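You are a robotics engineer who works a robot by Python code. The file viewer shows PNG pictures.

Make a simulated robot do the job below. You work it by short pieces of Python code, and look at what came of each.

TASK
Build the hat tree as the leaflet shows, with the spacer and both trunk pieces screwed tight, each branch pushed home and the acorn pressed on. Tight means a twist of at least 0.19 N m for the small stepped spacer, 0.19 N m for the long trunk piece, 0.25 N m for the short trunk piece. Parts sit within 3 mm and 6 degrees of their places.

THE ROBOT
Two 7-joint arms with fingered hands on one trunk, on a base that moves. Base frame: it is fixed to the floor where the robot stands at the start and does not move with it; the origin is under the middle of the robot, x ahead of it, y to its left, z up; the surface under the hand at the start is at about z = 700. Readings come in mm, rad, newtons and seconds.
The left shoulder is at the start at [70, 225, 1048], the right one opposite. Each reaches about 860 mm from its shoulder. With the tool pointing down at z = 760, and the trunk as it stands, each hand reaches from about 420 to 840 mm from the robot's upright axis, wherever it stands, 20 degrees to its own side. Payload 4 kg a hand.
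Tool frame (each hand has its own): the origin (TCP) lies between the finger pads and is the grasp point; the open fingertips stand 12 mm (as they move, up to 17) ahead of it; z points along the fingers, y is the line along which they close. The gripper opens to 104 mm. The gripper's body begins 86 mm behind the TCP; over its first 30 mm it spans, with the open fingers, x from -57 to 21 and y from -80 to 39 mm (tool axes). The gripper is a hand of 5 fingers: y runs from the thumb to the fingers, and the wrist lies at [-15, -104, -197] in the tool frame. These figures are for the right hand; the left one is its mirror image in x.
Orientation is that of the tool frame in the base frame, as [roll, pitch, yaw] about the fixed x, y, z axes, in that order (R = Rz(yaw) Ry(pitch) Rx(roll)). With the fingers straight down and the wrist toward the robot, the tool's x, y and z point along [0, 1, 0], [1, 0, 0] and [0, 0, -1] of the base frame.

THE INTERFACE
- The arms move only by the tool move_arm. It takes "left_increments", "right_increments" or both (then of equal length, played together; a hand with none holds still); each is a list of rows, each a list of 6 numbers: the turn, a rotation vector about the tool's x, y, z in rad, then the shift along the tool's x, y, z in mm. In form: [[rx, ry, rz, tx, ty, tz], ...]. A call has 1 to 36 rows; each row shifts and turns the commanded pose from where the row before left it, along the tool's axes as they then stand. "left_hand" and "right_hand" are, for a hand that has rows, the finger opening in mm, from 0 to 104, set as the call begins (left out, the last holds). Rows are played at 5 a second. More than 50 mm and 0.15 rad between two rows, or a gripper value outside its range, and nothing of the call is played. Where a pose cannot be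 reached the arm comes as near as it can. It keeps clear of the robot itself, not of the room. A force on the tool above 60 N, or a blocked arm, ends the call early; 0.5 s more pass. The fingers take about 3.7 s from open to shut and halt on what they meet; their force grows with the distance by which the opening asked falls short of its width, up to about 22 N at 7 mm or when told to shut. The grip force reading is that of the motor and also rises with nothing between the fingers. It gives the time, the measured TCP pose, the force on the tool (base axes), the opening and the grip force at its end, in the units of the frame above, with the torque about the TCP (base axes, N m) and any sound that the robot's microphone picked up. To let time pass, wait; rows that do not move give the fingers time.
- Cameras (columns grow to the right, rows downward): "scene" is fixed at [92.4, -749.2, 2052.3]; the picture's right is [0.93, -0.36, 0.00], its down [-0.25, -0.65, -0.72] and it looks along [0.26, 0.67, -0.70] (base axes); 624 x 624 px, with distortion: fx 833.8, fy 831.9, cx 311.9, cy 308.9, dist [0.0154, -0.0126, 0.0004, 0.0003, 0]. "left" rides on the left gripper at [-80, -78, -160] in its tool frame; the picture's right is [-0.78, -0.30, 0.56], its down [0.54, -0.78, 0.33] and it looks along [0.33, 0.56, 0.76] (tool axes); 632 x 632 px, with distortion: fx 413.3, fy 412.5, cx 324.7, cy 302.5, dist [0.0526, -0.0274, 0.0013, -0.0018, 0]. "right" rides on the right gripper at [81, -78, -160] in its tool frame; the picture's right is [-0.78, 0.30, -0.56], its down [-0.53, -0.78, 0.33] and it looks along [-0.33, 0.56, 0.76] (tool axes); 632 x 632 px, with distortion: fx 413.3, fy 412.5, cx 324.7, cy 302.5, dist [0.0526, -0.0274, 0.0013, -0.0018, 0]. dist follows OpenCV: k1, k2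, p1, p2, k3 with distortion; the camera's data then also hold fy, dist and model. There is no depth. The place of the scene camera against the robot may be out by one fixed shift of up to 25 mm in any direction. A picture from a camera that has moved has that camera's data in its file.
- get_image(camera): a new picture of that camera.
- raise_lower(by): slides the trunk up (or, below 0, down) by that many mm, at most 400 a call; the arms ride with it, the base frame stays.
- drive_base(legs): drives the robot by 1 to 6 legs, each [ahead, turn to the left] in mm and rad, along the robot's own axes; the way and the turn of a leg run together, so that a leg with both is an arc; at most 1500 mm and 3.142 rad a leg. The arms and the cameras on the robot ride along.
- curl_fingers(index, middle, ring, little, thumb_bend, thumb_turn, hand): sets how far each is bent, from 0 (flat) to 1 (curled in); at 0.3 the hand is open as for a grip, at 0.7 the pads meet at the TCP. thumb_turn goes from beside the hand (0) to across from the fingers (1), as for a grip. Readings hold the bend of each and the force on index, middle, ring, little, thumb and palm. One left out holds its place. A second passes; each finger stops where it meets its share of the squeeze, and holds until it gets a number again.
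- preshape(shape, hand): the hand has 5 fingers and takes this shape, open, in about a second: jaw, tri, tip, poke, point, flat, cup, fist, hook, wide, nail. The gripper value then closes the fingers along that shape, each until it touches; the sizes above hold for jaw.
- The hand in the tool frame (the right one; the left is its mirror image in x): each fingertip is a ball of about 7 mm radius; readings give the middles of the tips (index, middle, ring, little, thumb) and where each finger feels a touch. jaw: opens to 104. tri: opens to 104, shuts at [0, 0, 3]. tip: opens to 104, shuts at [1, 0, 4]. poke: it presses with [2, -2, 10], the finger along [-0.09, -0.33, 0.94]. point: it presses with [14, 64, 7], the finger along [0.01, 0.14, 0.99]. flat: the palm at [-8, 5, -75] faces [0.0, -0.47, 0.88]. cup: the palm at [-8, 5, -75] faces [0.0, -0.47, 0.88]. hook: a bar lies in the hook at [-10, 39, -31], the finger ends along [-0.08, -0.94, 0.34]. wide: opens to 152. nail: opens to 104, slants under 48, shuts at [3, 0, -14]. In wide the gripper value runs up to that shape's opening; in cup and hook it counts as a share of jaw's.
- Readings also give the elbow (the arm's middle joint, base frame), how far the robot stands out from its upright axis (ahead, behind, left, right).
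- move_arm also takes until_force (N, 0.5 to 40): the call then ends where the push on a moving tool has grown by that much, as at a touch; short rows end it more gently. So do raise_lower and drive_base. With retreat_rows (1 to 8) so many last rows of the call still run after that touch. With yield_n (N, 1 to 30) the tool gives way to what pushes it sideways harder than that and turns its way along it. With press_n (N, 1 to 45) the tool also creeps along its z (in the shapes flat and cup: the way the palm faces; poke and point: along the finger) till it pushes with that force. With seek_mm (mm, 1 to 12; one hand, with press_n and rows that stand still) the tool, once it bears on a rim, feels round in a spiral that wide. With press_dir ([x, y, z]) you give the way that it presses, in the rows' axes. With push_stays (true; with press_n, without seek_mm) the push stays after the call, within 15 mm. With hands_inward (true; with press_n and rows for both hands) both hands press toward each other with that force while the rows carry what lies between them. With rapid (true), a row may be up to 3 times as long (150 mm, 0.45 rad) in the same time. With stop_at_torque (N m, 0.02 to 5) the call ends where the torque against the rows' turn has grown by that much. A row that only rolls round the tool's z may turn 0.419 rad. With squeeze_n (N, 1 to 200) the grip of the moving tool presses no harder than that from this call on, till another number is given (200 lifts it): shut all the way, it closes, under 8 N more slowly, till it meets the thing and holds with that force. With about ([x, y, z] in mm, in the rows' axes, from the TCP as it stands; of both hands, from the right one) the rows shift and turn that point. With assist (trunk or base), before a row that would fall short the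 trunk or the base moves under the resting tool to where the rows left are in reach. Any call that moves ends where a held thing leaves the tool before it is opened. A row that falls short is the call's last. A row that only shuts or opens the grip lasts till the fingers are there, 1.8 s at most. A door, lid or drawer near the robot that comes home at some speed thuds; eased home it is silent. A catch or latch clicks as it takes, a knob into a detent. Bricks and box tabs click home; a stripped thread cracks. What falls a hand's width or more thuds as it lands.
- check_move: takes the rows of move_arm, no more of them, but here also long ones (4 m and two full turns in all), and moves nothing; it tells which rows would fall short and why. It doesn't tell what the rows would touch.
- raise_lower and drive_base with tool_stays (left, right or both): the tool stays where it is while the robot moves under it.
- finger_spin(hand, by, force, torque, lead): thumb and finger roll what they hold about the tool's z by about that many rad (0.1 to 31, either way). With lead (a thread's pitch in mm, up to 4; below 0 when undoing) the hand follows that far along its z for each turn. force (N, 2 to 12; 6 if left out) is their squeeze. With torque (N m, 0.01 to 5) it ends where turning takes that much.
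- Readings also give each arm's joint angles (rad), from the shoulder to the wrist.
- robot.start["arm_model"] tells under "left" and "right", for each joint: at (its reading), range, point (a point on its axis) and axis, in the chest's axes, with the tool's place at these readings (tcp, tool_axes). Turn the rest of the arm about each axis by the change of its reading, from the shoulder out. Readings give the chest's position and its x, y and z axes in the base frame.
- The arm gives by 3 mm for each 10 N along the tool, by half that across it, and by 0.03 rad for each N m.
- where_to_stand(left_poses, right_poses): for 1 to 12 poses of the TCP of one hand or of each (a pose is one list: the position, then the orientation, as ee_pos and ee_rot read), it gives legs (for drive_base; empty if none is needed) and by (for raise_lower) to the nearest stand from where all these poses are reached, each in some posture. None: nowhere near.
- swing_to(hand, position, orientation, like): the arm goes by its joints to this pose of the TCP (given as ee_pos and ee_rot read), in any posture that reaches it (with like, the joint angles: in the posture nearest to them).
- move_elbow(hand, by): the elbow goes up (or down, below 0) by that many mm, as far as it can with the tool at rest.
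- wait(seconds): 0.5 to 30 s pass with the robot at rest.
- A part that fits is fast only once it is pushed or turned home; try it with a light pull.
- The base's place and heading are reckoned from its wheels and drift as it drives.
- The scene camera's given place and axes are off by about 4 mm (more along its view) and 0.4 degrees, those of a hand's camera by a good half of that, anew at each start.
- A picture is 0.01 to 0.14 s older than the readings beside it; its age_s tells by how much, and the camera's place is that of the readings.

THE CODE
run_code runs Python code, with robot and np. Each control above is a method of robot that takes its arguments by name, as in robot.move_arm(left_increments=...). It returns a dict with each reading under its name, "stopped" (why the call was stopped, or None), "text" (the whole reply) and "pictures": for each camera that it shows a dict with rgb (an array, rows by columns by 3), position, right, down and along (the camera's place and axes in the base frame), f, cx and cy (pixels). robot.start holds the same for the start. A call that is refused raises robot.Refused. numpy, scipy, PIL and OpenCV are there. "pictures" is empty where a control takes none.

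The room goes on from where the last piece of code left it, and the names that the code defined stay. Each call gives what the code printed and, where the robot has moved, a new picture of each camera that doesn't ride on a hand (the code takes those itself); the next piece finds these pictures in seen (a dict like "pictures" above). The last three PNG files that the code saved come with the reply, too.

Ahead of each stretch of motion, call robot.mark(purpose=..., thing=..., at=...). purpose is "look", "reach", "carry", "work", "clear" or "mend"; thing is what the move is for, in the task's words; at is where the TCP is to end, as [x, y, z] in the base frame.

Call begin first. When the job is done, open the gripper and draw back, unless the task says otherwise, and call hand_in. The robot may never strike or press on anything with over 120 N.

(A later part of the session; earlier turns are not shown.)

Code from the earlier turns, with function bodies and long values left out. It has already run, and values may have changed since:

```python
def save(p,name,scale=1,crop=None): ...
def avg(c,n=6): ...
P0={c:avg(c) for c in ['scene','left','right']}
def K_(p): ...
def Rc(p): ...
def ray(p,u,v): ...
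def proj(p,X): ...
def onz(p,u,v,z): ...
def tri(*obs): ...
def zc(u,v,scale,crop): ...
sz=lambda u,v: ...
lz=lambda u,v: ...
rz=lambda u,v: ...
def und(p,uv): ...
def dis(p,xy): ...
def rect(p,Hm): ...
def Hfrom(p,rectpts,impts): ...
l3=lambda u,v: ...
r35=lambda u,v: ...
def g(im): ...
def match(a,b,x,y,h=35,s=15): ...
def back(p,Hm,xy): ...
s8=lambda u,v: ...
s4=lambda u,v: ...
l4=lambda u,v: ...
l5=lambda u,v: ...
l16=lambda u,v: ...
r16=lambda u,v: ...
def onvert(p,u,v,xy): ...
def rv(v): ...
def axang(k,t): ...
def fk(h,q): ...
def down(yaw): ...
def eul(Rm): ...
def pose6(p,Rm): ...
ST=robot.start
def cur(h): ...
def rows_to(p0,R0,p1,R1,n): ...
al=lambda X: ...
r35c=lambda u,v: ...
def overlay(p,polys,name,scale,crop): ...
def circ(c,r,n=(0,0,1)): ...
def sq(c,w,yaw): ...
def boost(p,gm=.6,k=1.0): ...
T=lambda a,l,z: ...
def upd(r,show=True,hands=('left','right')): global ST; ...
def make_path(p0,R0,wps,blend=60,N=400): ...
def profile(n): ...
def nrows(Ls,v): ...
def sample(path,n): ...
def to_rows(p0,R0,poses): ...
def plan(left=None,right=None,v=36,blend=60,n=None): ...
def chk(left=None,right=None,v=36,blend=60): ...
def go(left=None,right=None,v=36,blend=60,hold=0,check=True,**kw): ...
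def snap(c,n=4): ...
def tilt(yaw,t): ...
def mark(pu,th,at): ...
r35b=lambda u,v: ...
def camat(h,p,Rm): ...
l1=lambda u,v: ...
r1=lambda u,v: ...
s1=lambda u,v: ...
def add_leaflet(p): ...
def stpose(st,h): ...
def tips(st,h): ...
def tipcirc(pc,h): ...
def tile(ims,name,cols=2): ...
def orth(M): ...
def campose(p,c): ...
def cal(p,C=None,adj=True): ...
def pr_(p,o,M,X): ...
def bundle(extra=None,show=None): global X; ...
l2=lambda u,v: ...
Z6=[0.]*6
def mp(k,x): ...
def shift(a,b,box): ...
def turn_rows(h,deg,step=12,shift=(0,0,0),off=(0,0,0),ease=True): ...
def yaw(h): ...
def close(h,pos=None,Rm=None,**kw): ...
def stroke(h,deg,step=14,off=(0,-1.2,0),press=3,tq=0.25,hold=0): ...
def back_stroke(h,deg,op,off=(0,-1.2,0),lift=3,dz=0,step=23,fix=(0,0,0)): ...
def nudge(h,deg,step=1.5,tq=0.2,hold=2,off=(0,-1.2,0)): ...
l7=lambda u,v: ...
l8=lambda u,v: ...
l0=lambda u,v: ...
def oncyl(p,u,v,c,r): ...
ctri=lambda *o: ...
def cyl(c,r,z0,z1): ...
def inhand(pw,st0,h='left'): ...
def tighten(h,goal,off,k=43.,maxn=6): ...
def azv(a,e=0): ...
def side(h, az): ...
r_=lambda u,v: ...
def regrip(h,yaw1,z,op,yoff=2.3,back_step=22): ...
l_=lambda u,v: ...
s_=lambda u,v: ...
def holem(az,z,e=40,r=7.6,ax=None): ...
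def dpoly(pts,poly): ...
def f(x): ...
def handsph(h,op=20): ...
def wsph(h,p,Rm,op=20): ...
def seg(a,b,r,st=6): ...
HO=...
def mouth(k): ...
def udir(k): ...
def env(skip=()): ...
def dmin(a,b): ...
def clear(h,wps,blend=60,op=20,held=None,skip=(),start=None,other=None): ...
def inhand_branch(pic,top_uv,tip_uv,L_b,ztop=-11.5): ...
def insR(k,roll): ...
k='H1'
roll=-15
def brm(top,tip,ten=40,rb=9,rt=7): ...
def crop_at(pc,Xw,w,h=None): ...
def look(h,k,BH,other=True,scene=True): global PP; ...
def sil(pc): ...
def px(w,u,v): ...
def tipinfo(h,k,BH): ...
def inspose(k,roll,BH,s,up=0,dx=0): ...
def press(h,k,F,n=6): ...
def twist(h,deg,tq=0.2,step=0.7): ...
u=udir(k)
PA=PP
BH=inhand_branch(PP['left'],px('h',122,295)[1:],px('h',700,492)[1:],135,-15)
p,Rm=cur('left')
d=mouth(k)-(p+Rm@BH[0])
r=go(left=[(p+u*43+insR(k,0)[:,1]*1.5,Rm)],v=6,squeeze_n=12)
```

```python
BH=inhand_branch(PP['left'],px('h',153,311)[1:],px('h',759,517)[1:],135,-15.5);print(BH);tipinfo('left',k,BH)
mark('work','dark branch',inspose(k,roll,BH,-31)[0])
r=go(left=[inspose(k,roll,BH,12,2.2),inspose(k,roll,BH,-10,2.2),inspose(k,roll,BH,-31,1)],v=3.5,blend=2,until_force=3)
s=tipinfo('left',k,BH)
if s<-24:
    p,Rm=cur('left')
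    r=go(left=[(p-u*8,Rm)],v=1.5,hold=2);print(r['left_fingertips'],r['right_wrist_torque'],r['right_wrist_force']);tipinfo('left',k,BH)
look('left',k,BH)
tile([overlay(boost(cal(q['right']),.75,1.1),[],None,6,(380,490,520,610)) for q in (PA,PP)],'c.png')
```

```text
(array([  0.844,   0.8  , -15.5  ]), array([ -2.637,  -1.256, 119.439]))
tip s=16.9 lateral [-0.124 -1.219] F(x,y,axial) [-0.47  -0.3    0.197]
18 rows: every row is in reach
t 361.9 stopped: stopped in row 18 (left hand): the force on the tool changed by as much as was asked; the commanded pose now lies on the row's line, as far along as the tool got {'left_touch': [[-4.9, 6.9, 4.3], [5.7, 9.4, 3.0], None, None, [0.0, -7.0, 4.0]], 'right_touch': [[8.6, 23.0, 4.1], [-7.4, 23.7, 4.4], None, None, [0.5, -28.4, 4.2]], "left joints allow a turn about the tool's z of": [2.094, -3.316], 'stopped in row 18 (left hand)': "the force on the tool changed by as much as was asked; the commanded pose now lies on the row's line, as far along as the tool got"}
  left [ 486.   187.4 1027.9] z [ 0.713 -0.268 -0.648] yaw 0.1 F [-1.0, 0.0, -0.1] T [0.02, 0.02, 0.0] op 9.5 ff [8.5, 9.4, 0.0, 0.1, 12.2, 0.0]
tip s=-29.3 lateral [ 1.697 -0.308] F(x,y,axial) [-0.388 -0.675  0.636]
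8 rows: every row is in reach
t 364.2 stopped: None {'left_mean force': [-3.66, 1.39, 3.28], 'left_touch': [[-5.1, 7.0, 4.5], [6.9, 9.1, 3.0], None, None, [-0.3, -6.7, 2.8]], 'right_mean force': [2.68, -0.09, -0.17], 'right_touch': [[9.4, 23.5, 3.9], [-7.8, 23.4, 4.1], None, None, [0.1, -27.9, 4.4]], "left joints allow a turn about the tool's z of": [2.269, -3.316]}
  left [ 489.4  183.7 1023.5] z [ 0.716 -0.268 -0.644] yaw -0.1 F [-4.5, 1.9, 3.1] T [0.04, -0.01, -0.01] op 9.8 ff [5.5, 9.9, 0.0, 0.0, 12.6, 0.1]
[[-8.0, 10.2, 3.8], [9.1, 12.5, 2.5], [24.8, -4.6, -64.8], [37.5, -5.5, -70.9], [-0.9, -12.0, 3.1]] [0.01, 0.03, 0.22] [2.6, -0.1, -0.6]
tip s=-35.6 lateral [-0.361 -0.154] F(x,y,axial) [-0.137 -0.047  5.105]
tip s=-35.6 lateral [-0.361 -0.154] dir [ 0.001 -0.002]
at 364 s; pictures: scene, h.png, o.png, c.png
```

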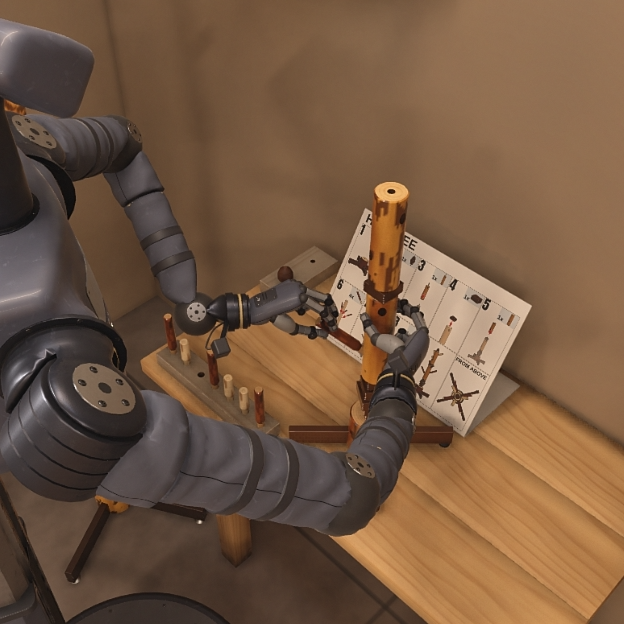

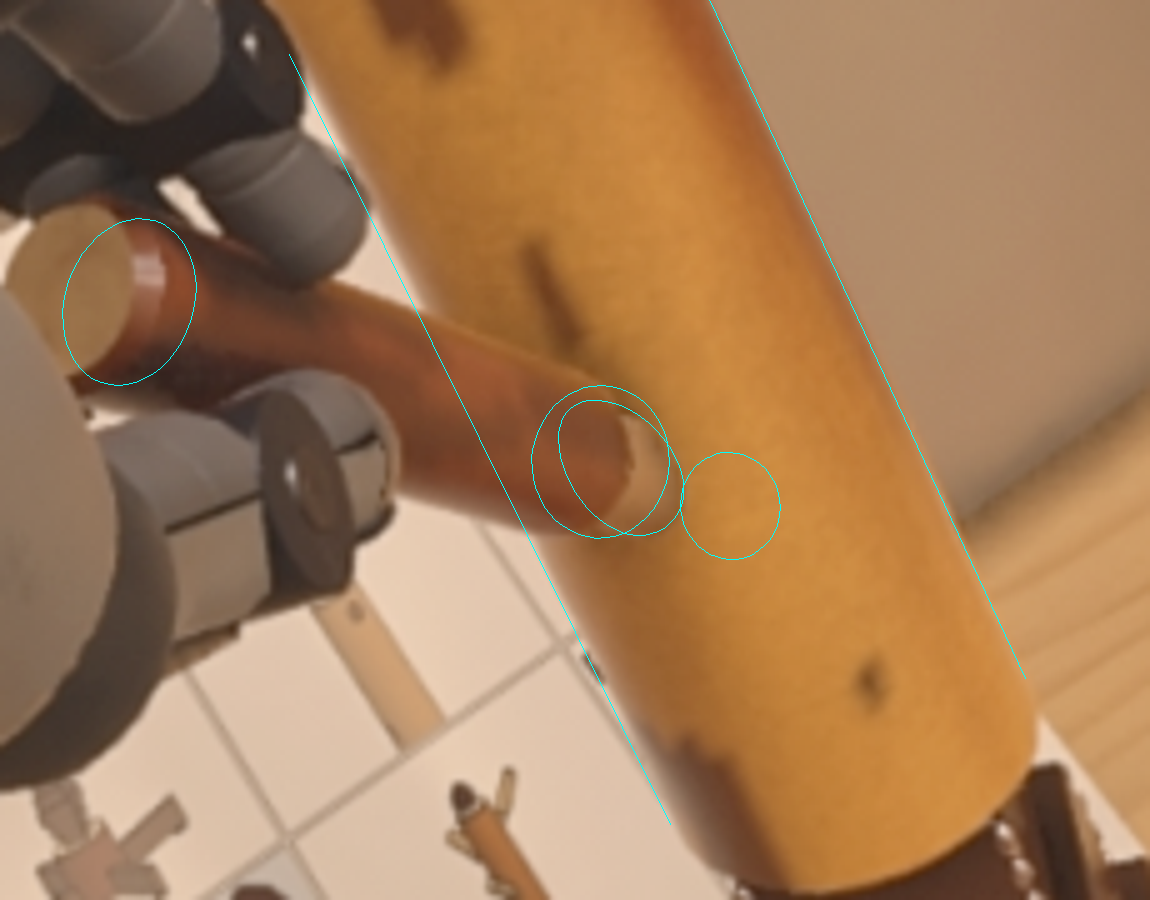

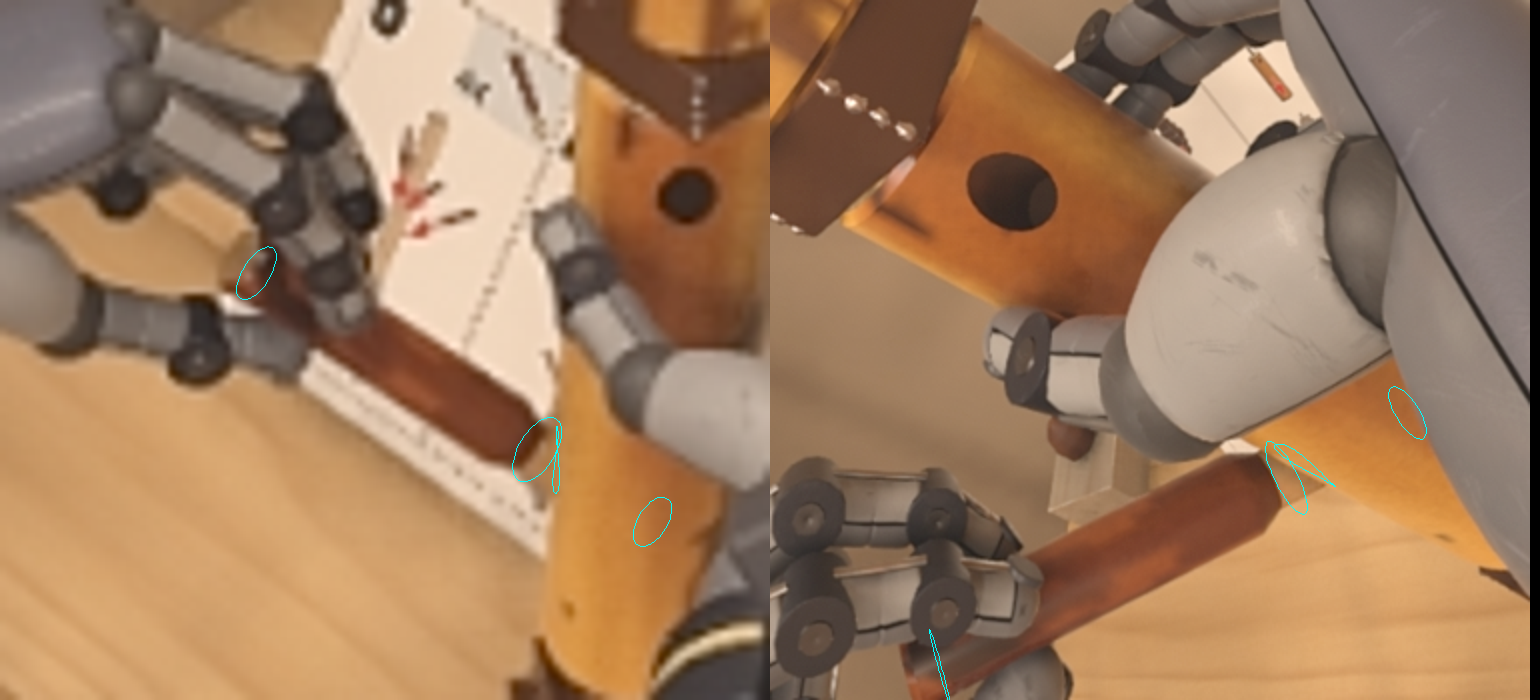

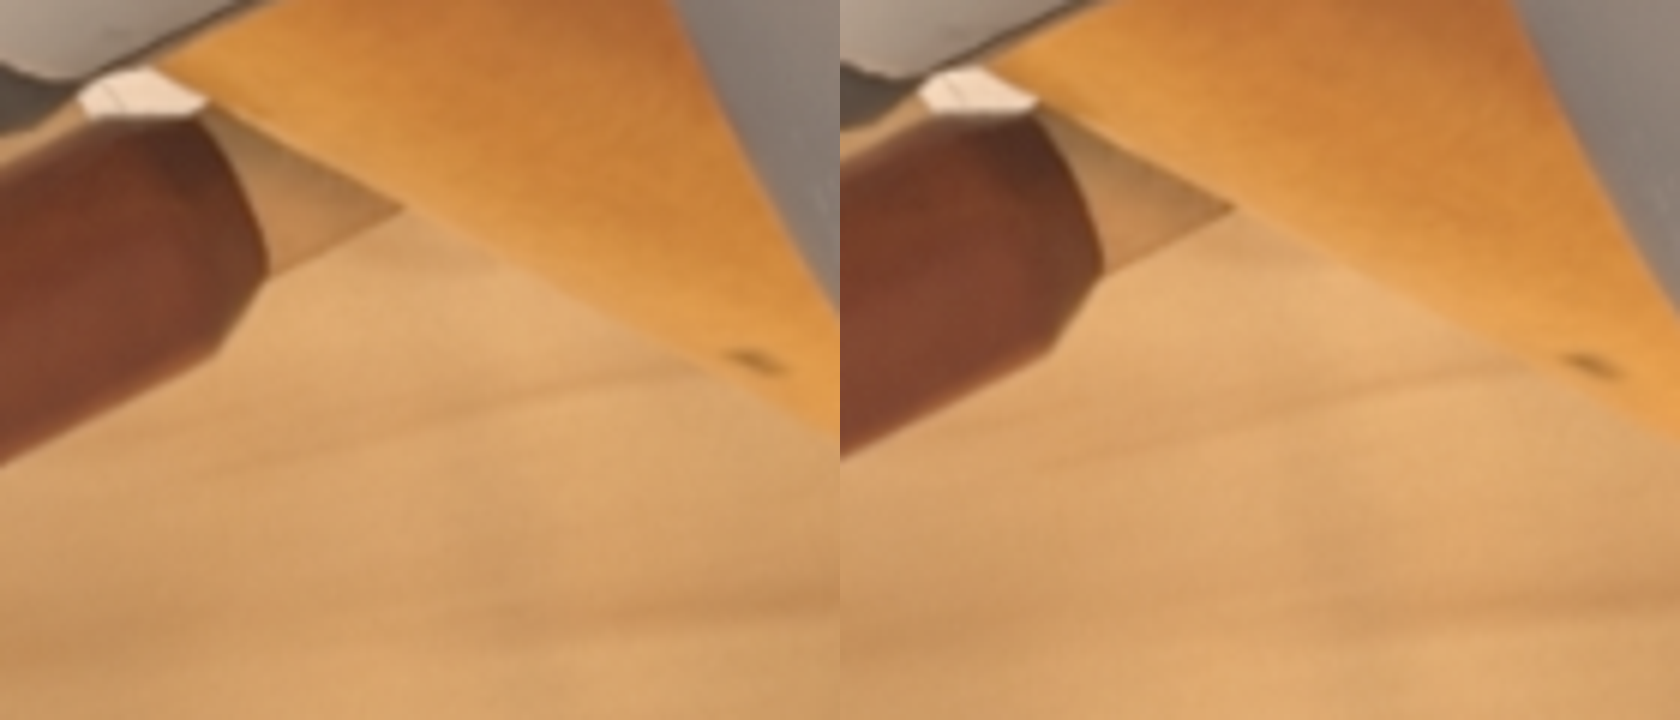

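```python
import inspect, time
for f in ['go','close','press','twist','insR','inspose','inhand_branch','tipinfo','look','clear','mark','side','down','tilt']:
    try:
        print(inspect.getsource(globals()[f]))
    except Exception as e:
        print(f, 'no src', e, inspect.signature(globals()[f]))
print(HO)
print(ST['text'] if 'text' in ST else ST.keys())
```

```text
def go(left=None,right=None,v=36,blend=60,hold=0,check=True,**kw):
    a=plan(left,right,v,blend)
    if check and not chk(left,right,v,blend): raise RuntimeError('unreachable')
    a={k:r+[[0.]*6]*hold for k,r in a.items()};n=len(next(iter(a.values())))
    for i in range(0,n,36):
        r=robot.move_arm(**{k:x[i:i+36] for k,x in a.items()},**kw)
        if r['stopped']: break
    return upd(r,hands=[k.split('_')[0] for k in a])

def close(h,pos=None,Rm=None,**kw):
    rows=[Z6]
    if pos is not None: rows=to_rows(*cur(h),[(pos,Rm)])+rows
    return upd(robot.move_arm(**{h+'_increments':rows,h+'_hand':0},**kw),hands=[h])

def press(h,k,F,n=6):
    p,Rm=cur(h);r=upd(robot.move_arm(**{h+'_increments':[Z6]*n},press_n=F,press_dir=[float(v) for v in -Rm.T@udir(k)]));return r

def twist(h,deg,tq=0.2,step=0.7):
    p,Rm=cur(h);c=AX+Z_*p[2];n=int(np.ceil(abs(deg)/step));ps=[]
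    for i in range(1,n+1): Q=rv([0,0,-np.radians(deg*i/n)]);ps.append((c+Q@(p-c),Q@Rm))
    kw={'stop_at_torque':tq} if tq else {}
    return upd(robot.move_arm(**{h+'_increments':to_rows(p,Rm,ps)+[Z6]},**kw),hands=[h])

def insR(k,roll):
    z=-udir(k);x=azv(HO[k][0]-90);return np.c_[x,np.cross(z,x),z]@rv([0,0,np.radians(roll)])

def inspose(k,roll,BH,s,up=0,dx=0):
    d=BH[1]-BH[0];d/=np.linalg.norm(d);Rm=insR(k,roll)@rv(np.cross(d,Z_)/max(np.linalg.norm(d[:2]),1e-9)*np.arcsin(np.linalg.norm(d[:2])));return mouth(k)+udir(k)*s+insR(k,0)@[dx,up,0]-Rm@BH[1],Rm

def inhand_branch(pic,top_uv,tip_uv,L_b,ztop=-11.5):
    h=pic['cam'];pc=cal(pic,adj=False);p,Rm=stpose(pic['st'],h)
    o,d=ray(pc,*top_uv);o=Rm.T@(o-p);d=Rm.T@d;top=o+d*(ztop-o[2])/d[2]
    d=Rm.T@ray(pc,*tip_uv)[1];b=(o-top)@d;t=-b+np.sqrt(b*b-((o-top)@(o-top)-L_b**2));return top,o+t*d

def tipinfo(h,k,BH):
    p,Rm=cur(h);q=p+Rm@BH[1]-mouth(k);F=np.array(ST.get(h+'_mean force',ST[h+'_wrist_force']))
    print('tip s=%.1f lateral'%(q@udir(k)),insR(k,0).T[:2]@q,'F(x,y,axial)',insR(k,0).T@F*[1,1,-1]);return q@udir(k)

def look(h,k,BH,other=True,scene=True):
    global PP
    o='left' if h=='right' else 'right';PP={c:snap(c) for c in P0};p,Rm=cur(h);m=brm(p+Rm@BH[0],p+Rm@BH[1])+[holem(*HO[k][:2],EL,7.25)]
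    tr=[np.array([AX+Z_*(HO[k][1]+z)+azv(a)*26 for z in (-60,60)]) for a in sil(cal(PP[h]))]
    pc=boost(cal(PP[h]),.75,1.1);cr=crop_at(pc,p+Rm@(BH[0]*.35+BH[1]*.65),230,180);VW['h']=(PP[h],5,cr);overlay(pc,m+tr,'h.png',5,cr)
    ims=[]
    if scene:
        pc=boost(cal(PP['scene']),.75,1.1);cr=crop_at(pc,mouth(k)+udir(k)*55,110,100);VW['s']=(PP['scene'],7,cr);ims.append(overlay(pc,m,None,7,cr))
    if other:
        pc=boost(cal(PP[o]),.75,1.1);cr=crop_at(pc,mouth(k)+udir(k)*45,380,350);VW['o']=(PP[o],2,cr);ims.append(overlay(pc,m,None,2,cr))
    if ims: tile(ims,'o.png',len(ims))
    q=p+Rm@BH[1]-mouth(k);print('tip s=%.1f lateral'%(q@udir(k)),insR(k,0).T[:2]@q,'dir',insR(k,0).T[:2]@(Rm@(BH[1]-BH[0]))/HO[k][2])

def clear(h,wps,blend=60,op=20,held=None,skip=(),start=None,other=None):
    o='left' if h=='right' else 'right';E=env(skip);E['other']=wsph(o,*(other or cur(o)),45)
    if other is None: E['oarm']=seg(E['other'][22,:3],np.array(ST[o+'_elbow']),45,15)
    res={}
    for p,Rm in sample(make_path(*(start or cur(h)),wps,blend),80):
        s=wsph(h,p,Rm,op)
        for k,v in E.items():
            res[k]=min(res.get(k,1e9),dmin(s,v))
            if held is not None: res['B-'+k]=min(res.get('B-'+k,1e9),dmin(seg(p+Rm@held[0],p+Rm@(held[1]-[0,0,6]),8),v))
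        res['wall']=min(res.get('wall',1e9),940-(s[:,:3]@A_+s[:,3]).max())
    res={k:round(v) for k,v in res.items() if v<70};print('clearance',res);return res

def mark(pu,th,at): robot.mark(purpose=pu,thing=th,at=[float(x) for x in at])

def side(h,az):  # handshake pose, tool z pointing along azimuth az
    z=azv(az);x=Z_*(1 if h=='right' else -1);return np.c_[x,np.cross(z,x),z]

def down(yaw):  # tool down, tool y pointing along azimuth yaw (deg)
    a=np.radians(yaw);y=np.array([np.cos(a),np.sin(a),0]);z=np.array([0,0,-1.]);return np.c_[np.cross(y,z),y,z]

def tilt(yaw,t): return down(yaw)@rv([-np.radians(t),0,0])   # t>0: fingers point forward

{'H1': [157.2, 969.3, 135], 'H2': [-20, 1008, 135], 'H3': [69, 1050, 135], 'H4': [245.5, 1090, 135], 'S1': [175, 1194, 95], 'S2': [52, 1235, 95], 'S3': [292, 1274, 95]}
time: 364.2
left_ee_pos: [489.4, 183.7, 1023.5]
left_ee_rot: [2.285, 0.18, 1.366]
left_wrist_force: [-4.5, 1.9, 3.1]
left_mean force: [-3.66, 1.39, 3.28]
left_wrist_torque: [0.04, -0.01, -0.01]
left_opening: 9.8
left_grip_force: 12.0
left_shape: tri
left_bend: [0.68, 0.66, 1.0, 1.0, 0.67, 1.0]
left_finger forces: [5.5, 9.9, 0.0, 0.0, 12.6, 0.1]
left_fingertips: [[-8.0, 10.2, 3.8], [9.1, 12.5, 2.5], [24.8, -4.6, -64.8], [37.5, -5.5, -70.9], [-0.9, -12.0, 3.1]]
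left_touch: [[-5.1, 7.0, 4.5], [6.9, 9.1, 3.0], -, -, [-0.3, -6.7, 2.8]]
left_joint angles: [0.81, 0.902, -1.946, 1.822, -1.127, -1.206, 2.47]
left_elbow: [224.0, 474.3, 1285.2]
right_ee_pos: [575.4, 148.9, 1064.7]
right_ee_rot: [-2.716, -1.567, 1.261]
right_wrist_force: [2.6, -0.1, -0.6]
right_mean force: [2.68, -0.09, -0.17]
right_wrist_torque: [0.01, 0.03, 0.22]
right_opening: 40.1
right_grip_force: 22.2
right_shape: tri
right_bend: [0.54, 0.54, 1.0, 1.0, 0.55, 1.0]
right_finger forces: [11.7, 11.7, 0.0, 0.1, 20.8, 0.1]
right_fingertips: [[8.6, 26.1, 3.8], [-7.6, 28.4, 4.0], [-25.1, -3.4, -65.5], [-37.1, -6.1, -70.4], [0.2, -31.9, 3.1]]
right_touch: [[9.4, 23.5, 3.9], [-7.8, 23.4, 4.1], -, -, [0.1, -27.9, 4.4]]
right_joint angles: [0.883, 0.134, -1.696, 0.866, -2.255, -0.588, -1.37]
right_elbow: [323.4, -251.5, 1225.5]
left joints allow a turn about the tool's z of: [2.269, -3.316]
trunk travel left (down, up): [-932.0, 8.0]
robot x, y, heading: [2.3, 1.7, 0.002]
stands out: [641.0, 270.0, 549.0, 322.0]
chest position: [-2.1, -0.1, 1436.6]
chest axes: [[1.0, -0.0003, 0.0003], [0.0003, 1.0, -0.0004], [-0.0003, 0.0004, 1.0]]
at 364 s; pictures: none, as the robot has not moved
```

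```python
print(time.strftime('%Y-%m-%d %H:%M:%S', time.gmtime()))
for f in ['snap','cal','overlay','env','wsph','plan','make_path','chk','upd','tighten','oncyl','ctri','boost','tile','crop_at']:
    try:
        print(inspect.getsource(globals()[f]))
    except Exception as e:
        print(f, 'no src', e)
PQ={c:snap(c) for c in P0}
overlay(boost(cal(PQ['scene']),.75,1.1),[],'a.png',2)
overlay(boost(cal(PQ['left']),.75,1.1),[],'b.png',2)
overlay(boost(cal(PQ['right']),.75,1.1),[],'c.png',2)
```

```text
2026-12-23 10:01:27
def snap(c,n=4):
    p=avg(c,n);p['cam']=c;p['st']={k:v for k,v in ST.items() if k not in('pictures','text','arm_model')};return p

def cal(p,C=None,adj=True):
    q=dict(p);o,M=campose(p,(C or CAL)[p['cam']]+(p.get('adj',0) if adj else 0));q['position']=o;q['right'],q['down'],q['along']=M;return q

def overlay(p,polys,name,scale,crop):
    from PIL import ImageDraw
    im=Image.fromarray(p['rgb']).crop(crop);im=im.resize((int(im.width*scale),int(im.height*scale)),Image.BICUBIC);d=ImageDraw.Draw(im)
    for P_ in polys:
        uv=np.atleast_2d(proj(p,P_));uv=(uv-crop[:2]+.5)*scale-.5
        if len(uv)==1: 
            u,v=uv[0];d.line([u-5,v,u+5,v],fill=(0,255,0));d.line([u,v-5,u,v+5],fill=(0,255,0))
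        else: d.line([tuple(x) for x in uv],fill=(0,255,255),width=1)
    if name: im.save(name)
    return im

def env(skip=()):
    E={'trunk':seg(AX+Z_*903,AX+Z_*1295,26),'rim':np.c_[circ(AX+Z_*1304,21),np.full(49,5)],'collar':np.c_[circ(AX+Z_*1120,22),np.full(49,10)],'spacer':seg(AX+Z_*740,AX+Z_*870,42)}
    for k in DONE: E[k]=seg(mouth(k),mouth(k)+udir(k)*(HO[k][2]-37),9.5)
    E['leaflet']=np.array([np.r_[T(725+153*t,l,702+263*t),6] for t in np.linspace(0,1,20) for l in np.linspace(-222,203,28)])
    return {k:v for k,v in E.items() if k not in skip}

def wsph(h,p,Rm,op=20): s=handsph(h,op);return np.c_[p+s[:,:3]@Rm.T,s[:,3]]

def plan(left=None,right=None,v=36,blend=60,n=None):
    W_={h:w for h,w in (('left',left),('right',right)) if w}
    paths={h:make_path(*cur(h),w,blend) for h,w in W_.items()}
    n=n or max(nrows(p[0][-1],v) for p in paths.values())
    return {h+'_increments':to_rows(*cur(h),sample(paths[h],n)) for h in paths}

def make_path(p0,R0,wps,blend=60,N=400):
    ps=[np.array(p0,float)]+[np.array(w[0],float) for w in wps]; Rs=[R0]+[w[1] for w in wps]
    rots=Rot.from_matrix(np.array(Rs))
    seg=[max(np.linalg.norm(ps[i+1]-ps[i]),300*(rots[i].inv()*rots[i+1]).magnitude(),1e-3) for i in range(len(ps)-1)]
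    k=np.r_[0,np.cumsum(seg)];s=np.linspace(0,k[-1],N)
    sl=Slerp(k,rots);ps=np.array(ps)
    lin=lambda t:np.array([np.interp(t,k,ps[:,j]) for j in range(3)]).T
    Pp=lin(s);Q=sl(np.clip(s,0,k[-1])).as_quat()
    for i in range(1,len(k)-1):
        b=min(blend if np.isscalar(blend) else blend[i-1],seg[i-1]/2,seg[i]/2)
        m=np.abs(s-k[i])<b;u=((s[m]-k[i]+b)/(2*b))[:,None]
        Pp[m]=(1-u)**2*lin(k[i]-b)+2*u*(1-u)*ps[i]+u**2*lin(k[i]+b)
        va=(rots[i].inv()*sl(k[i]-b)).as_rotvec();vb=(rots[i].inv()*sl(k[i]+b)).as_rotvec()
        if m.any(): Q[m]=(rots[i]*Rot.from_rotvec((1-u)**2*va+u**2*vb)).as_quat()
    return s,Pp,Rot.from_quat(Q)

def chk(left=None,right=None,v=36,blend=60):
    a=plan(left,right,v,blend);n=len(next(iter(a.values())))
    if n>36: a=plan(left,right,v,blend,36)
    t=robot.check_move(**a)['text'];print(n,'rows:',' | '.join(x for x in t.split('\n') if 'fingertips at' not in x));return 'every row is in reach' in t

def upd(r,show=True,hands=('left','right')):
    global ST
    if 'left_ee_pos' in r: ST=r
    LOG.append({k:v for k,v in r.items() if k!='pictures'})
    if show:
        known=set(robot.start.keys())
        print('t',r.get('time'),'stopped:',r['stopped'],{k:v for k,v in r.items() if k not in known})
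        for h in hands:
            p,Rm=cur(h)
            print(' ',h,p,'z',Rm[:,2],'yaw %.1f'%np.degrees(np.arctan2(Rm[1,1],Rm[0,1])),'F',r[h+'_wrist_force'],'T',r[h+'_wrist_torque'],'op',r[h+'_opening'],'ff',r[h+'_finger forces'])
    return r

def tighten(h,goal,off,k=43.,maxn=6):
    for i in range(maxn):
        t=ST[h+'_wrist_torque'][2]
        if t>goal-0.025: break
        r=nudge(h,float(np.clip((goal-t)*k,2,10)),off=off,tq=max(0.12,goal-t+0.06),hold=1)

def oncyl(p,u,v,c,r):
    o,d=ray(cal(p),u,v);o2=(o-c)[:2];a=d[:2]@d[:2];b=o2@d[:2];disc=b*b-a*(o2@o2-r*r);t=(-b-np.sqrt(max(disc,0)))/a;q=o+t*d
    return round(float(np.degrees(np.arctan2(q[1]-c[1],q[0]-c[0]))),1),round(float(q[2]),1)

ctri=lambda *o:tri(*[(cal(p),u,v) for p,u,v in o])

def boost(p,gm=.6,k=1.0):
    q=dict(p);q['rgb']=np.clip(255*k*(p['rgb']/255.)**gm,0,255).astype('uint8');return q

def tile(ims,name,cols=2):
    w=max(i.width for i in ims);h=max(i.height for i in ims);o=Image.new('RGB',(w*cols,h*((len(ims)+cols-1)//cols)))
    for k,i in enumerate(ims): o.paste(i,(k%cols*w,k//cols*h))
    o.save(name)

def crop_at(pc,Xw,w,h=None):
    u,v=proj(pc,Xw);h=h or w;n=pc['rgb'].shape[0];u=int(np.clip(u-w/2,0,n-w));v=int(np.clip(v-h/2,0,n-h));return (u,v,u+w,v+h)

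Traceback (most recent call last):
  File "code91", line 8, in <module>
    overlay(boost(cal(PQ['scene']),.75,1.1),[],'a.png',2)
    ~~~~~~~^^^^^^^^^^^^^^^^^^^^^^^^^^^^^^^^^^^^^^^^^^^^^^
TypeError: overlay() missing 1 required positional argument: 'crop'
at 364 s; pictures: none, as the robot has not moved
```

```python
def full(p,name,s=2,polys=[]):
    n=p['rgb'].shape[0];return overlay(boost(cal(p),.75,1.1),polys,name,s,(0,0,n,n))
full(PQ['scene'],'a.png');full(PQ['left'],'b.png');full(PQ['right'],'c.png')
```

```text
at 364 s; pictures: a.png, b.png, c.png
```

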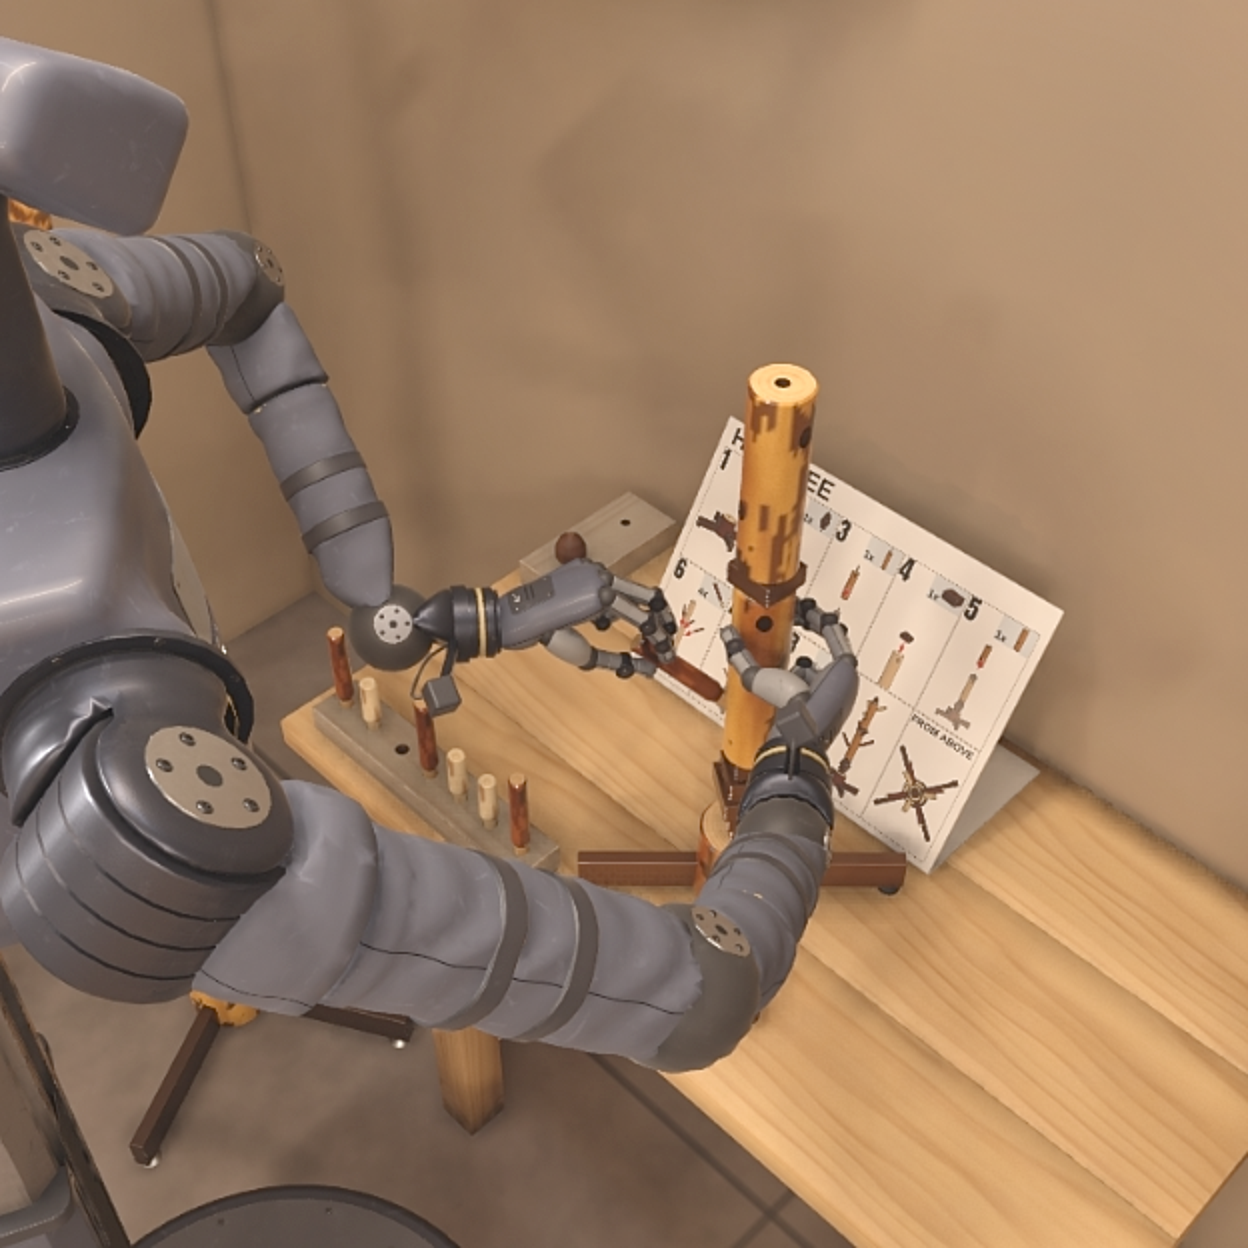

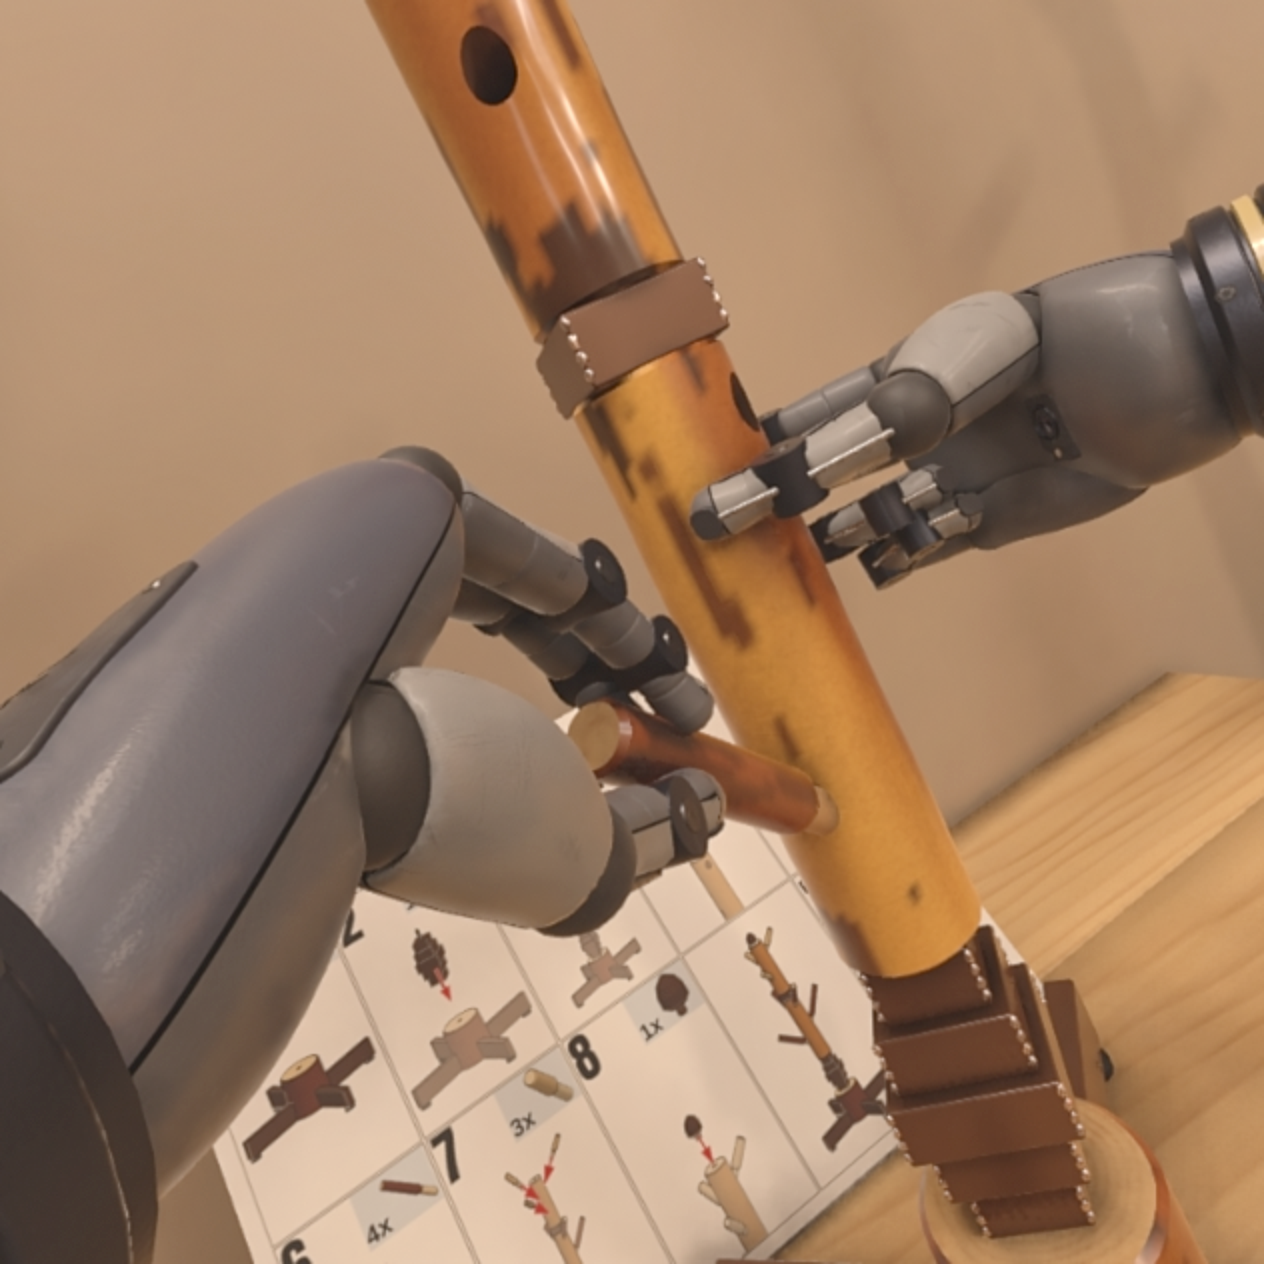

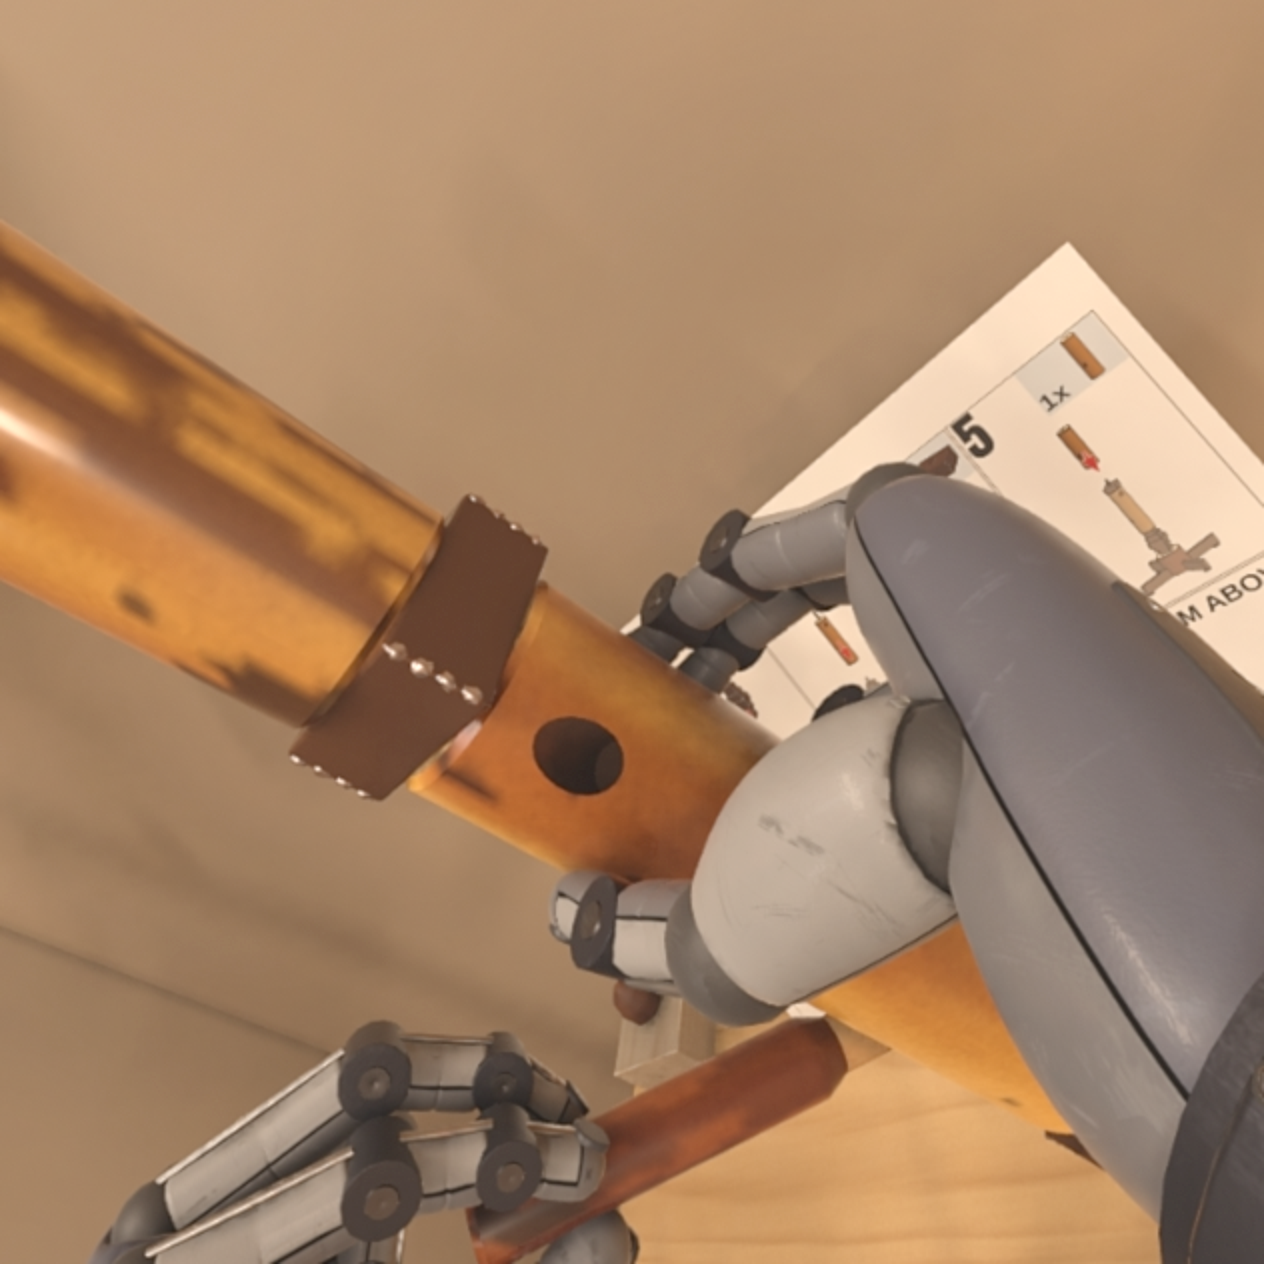

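```python
k='H1';u=udir(k);p,Rm=cur('left')
mark('work','dark branch',p+u*5)
r=upd(robot.move_arm(left_increments=to_rows(p,Rm,[(p+u*s,Rm) for s in (1.3,2.6,3.8,5)])+[Z6]*3),hands=['left'])
print(ST['left_mean force'],np.array(ST['left_mean force'])@u,ST['right_mean force'] if 'right_mean force' in ST else None)
PQ2={c:snap(c) for c in P0}
ims=[overlay(boost(cal(P['right']),.75,1.1),[],None,5,(290,470,490,630)) for P in (PQ,PQ2)]
tile(ims,'a.png',1)
```

```text
t 365.7 stopped: None {'left_mean force': [-0.09, 0.06, -0.44], 'left_touch': [[-5.0, 7.1, 3.4], [7.1, 9.4, 2.7], None, None, [0.2, -7.4, 3.2]], 'right_mean force': [1.73, 0.23, -0.22], 'right_touch': [[8.2, 23.3, 2.9], [-8.4, 23.3, 2.8], None, None, [1.5, -27.6, 4.3]], "left joints allow a turn about the tool's z of": [2.094, -3.316]}
  left [ 487.   183.7 1027.2] z [ 0.713 -0.268 -0.648] yaw -0.0 F [-0.4, 0.7, -0.4] T [-0.03, 0.03, -0.01] op 9.1 ff [4.7, 9.6, 0.0, 0.1, 11.9, 0.1]
[-0.09, 0.06, -0.44] -0.20498786984908368 [1.73, 0.23, -0.22]
at 366 s; pictures: scene, a.png
```

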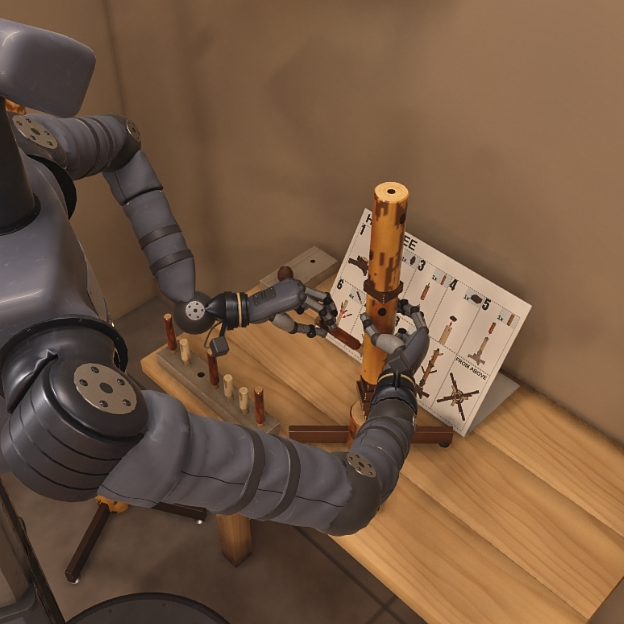

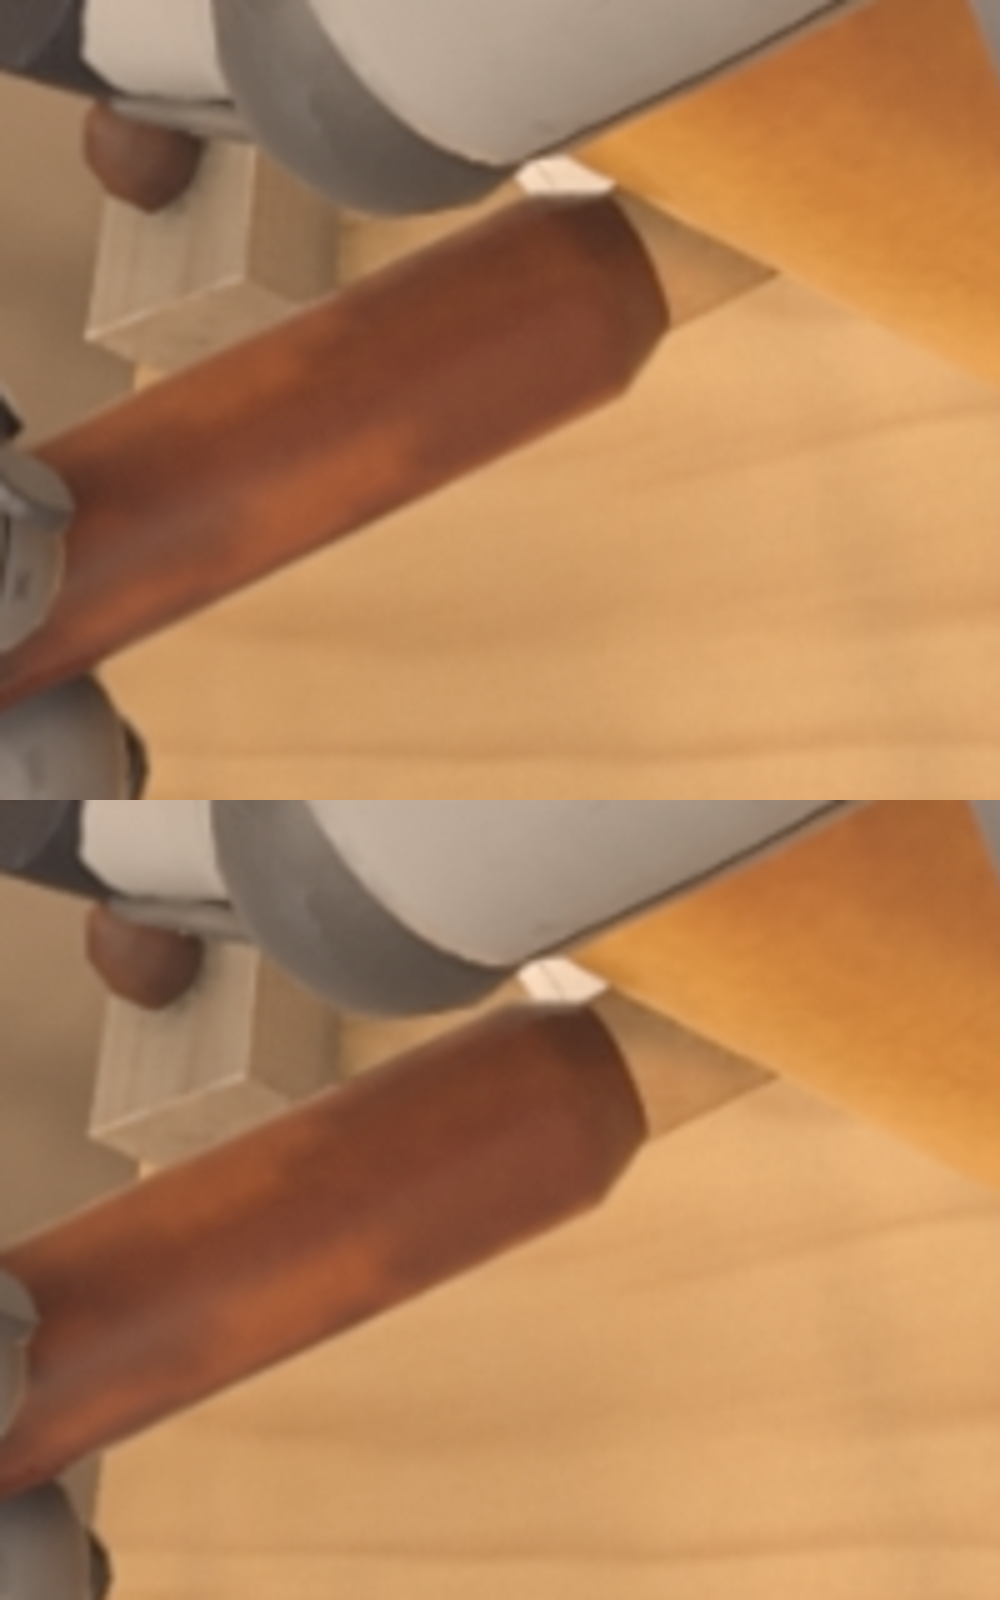

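```python
p,Rm=cur('left');top=mouth(k)+u*105
print('top in tool',Rm.T@(top-p),'u in tool',Rm.T@u)
mark('work','dark branch',top+u*10)
r=upd(robot.move_arm(left_increments=to_rows(p,Rm,[(p-u*s,Rm) for s in (2.2,4.2)])),hands=['left'])
r=upd(robot.move_arm(left_increments=[Z6],left_hand=30),hands=['left'])
p,Rm=cur('left')
go(left=[(p+u*38,Rm)],v=12)
PQ3={c:snap(c) for c in P0}
ims=[overlay(boost(cal(P['right']),.75,1.1),[],None,5,(290,470,490,630)) for P in (PQ,PQ3)]
tile(ims,'a.png',1)
pc=boost(cal(PQ3['left']),.75,1.1);cr=crop_at(pc,top,230,180);print(cr)
overlay(pc,[top,cur('left')[0]]+brm(top,top-u*135),'b.png',5,cr)
```

```text
top in tool [  2.671  -0.301 -16.968] u in tool [ 0.028  0.009 -1.   ]
t 366.6 stopped: None {'left_touch': [[-4.9, 7.1, 3.9], [7.0, 10.5, 2.7], None, None, [-0.2, -7.6, 3.6]], 'right_touch': [[8.2, 22.9, 2.9], [-7.9, 23.4, 3.5], None, None, [1.0, -28.4, 3.4]], "left joints allow a turn about the tool's z of": [2.269, -3.316]}
  left [ 490.7  184.5 1024.3] z [ 0.713 -0.268 -0.648] yaw -0.0 F [-2.7, 1.0, 2.7] T [-0.01, -0.01, -0.01] op 9.2 ff [4.8, 9.9, 0.1, 0.1, 12.4, 0.1]
t 368.1 stopped: None {'left_mean force': [-0.68, 0.17, 0.8], 'right_mean force': [1.73, 0.29, 0.05], 'right_touch': [[8.8, 23.2, 3.3], [-8.0, 23.0, 3.2], None, None, [0.6, -27.5, 3.7]], "left joints allow a turn about the tool's z of": [2.269, -3.316]}
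  left [ 490.9  184.4 1023.1] z [ 0.713 -0.268 -0.648] yaw -0.0 F [0.0, -0.4, -0.7] T [-0.01, 0.02, -0.01] op 28.9 ff [0.1, 0.1, 0.0, 0.0, 0.0, 0.1]
5 rows: every row is in reach
t 369.5 stopped: None {'right_touch': [[8.2, 23.6, 2.3], [-7.4, 22.5, 3.2], None, None, [-0.3, -27.4, 3.8]], "left joints allow a turn about the tool's z of": [2.094, -3.316]}
  left [ 465.2  195.7 1047.8] z [ 0.713 -0.266 -0.648] yaw -0.0 F [0.5, 0.4, -0.8] T [0.01, -0.03, -0.01] op 28.9 ff [0.0, 0.0, 0.1, 0.0, 0.1, 0.0]
(233, 293, 463, 473)
at 370 s; pictures: scene, a.png, b.png
```

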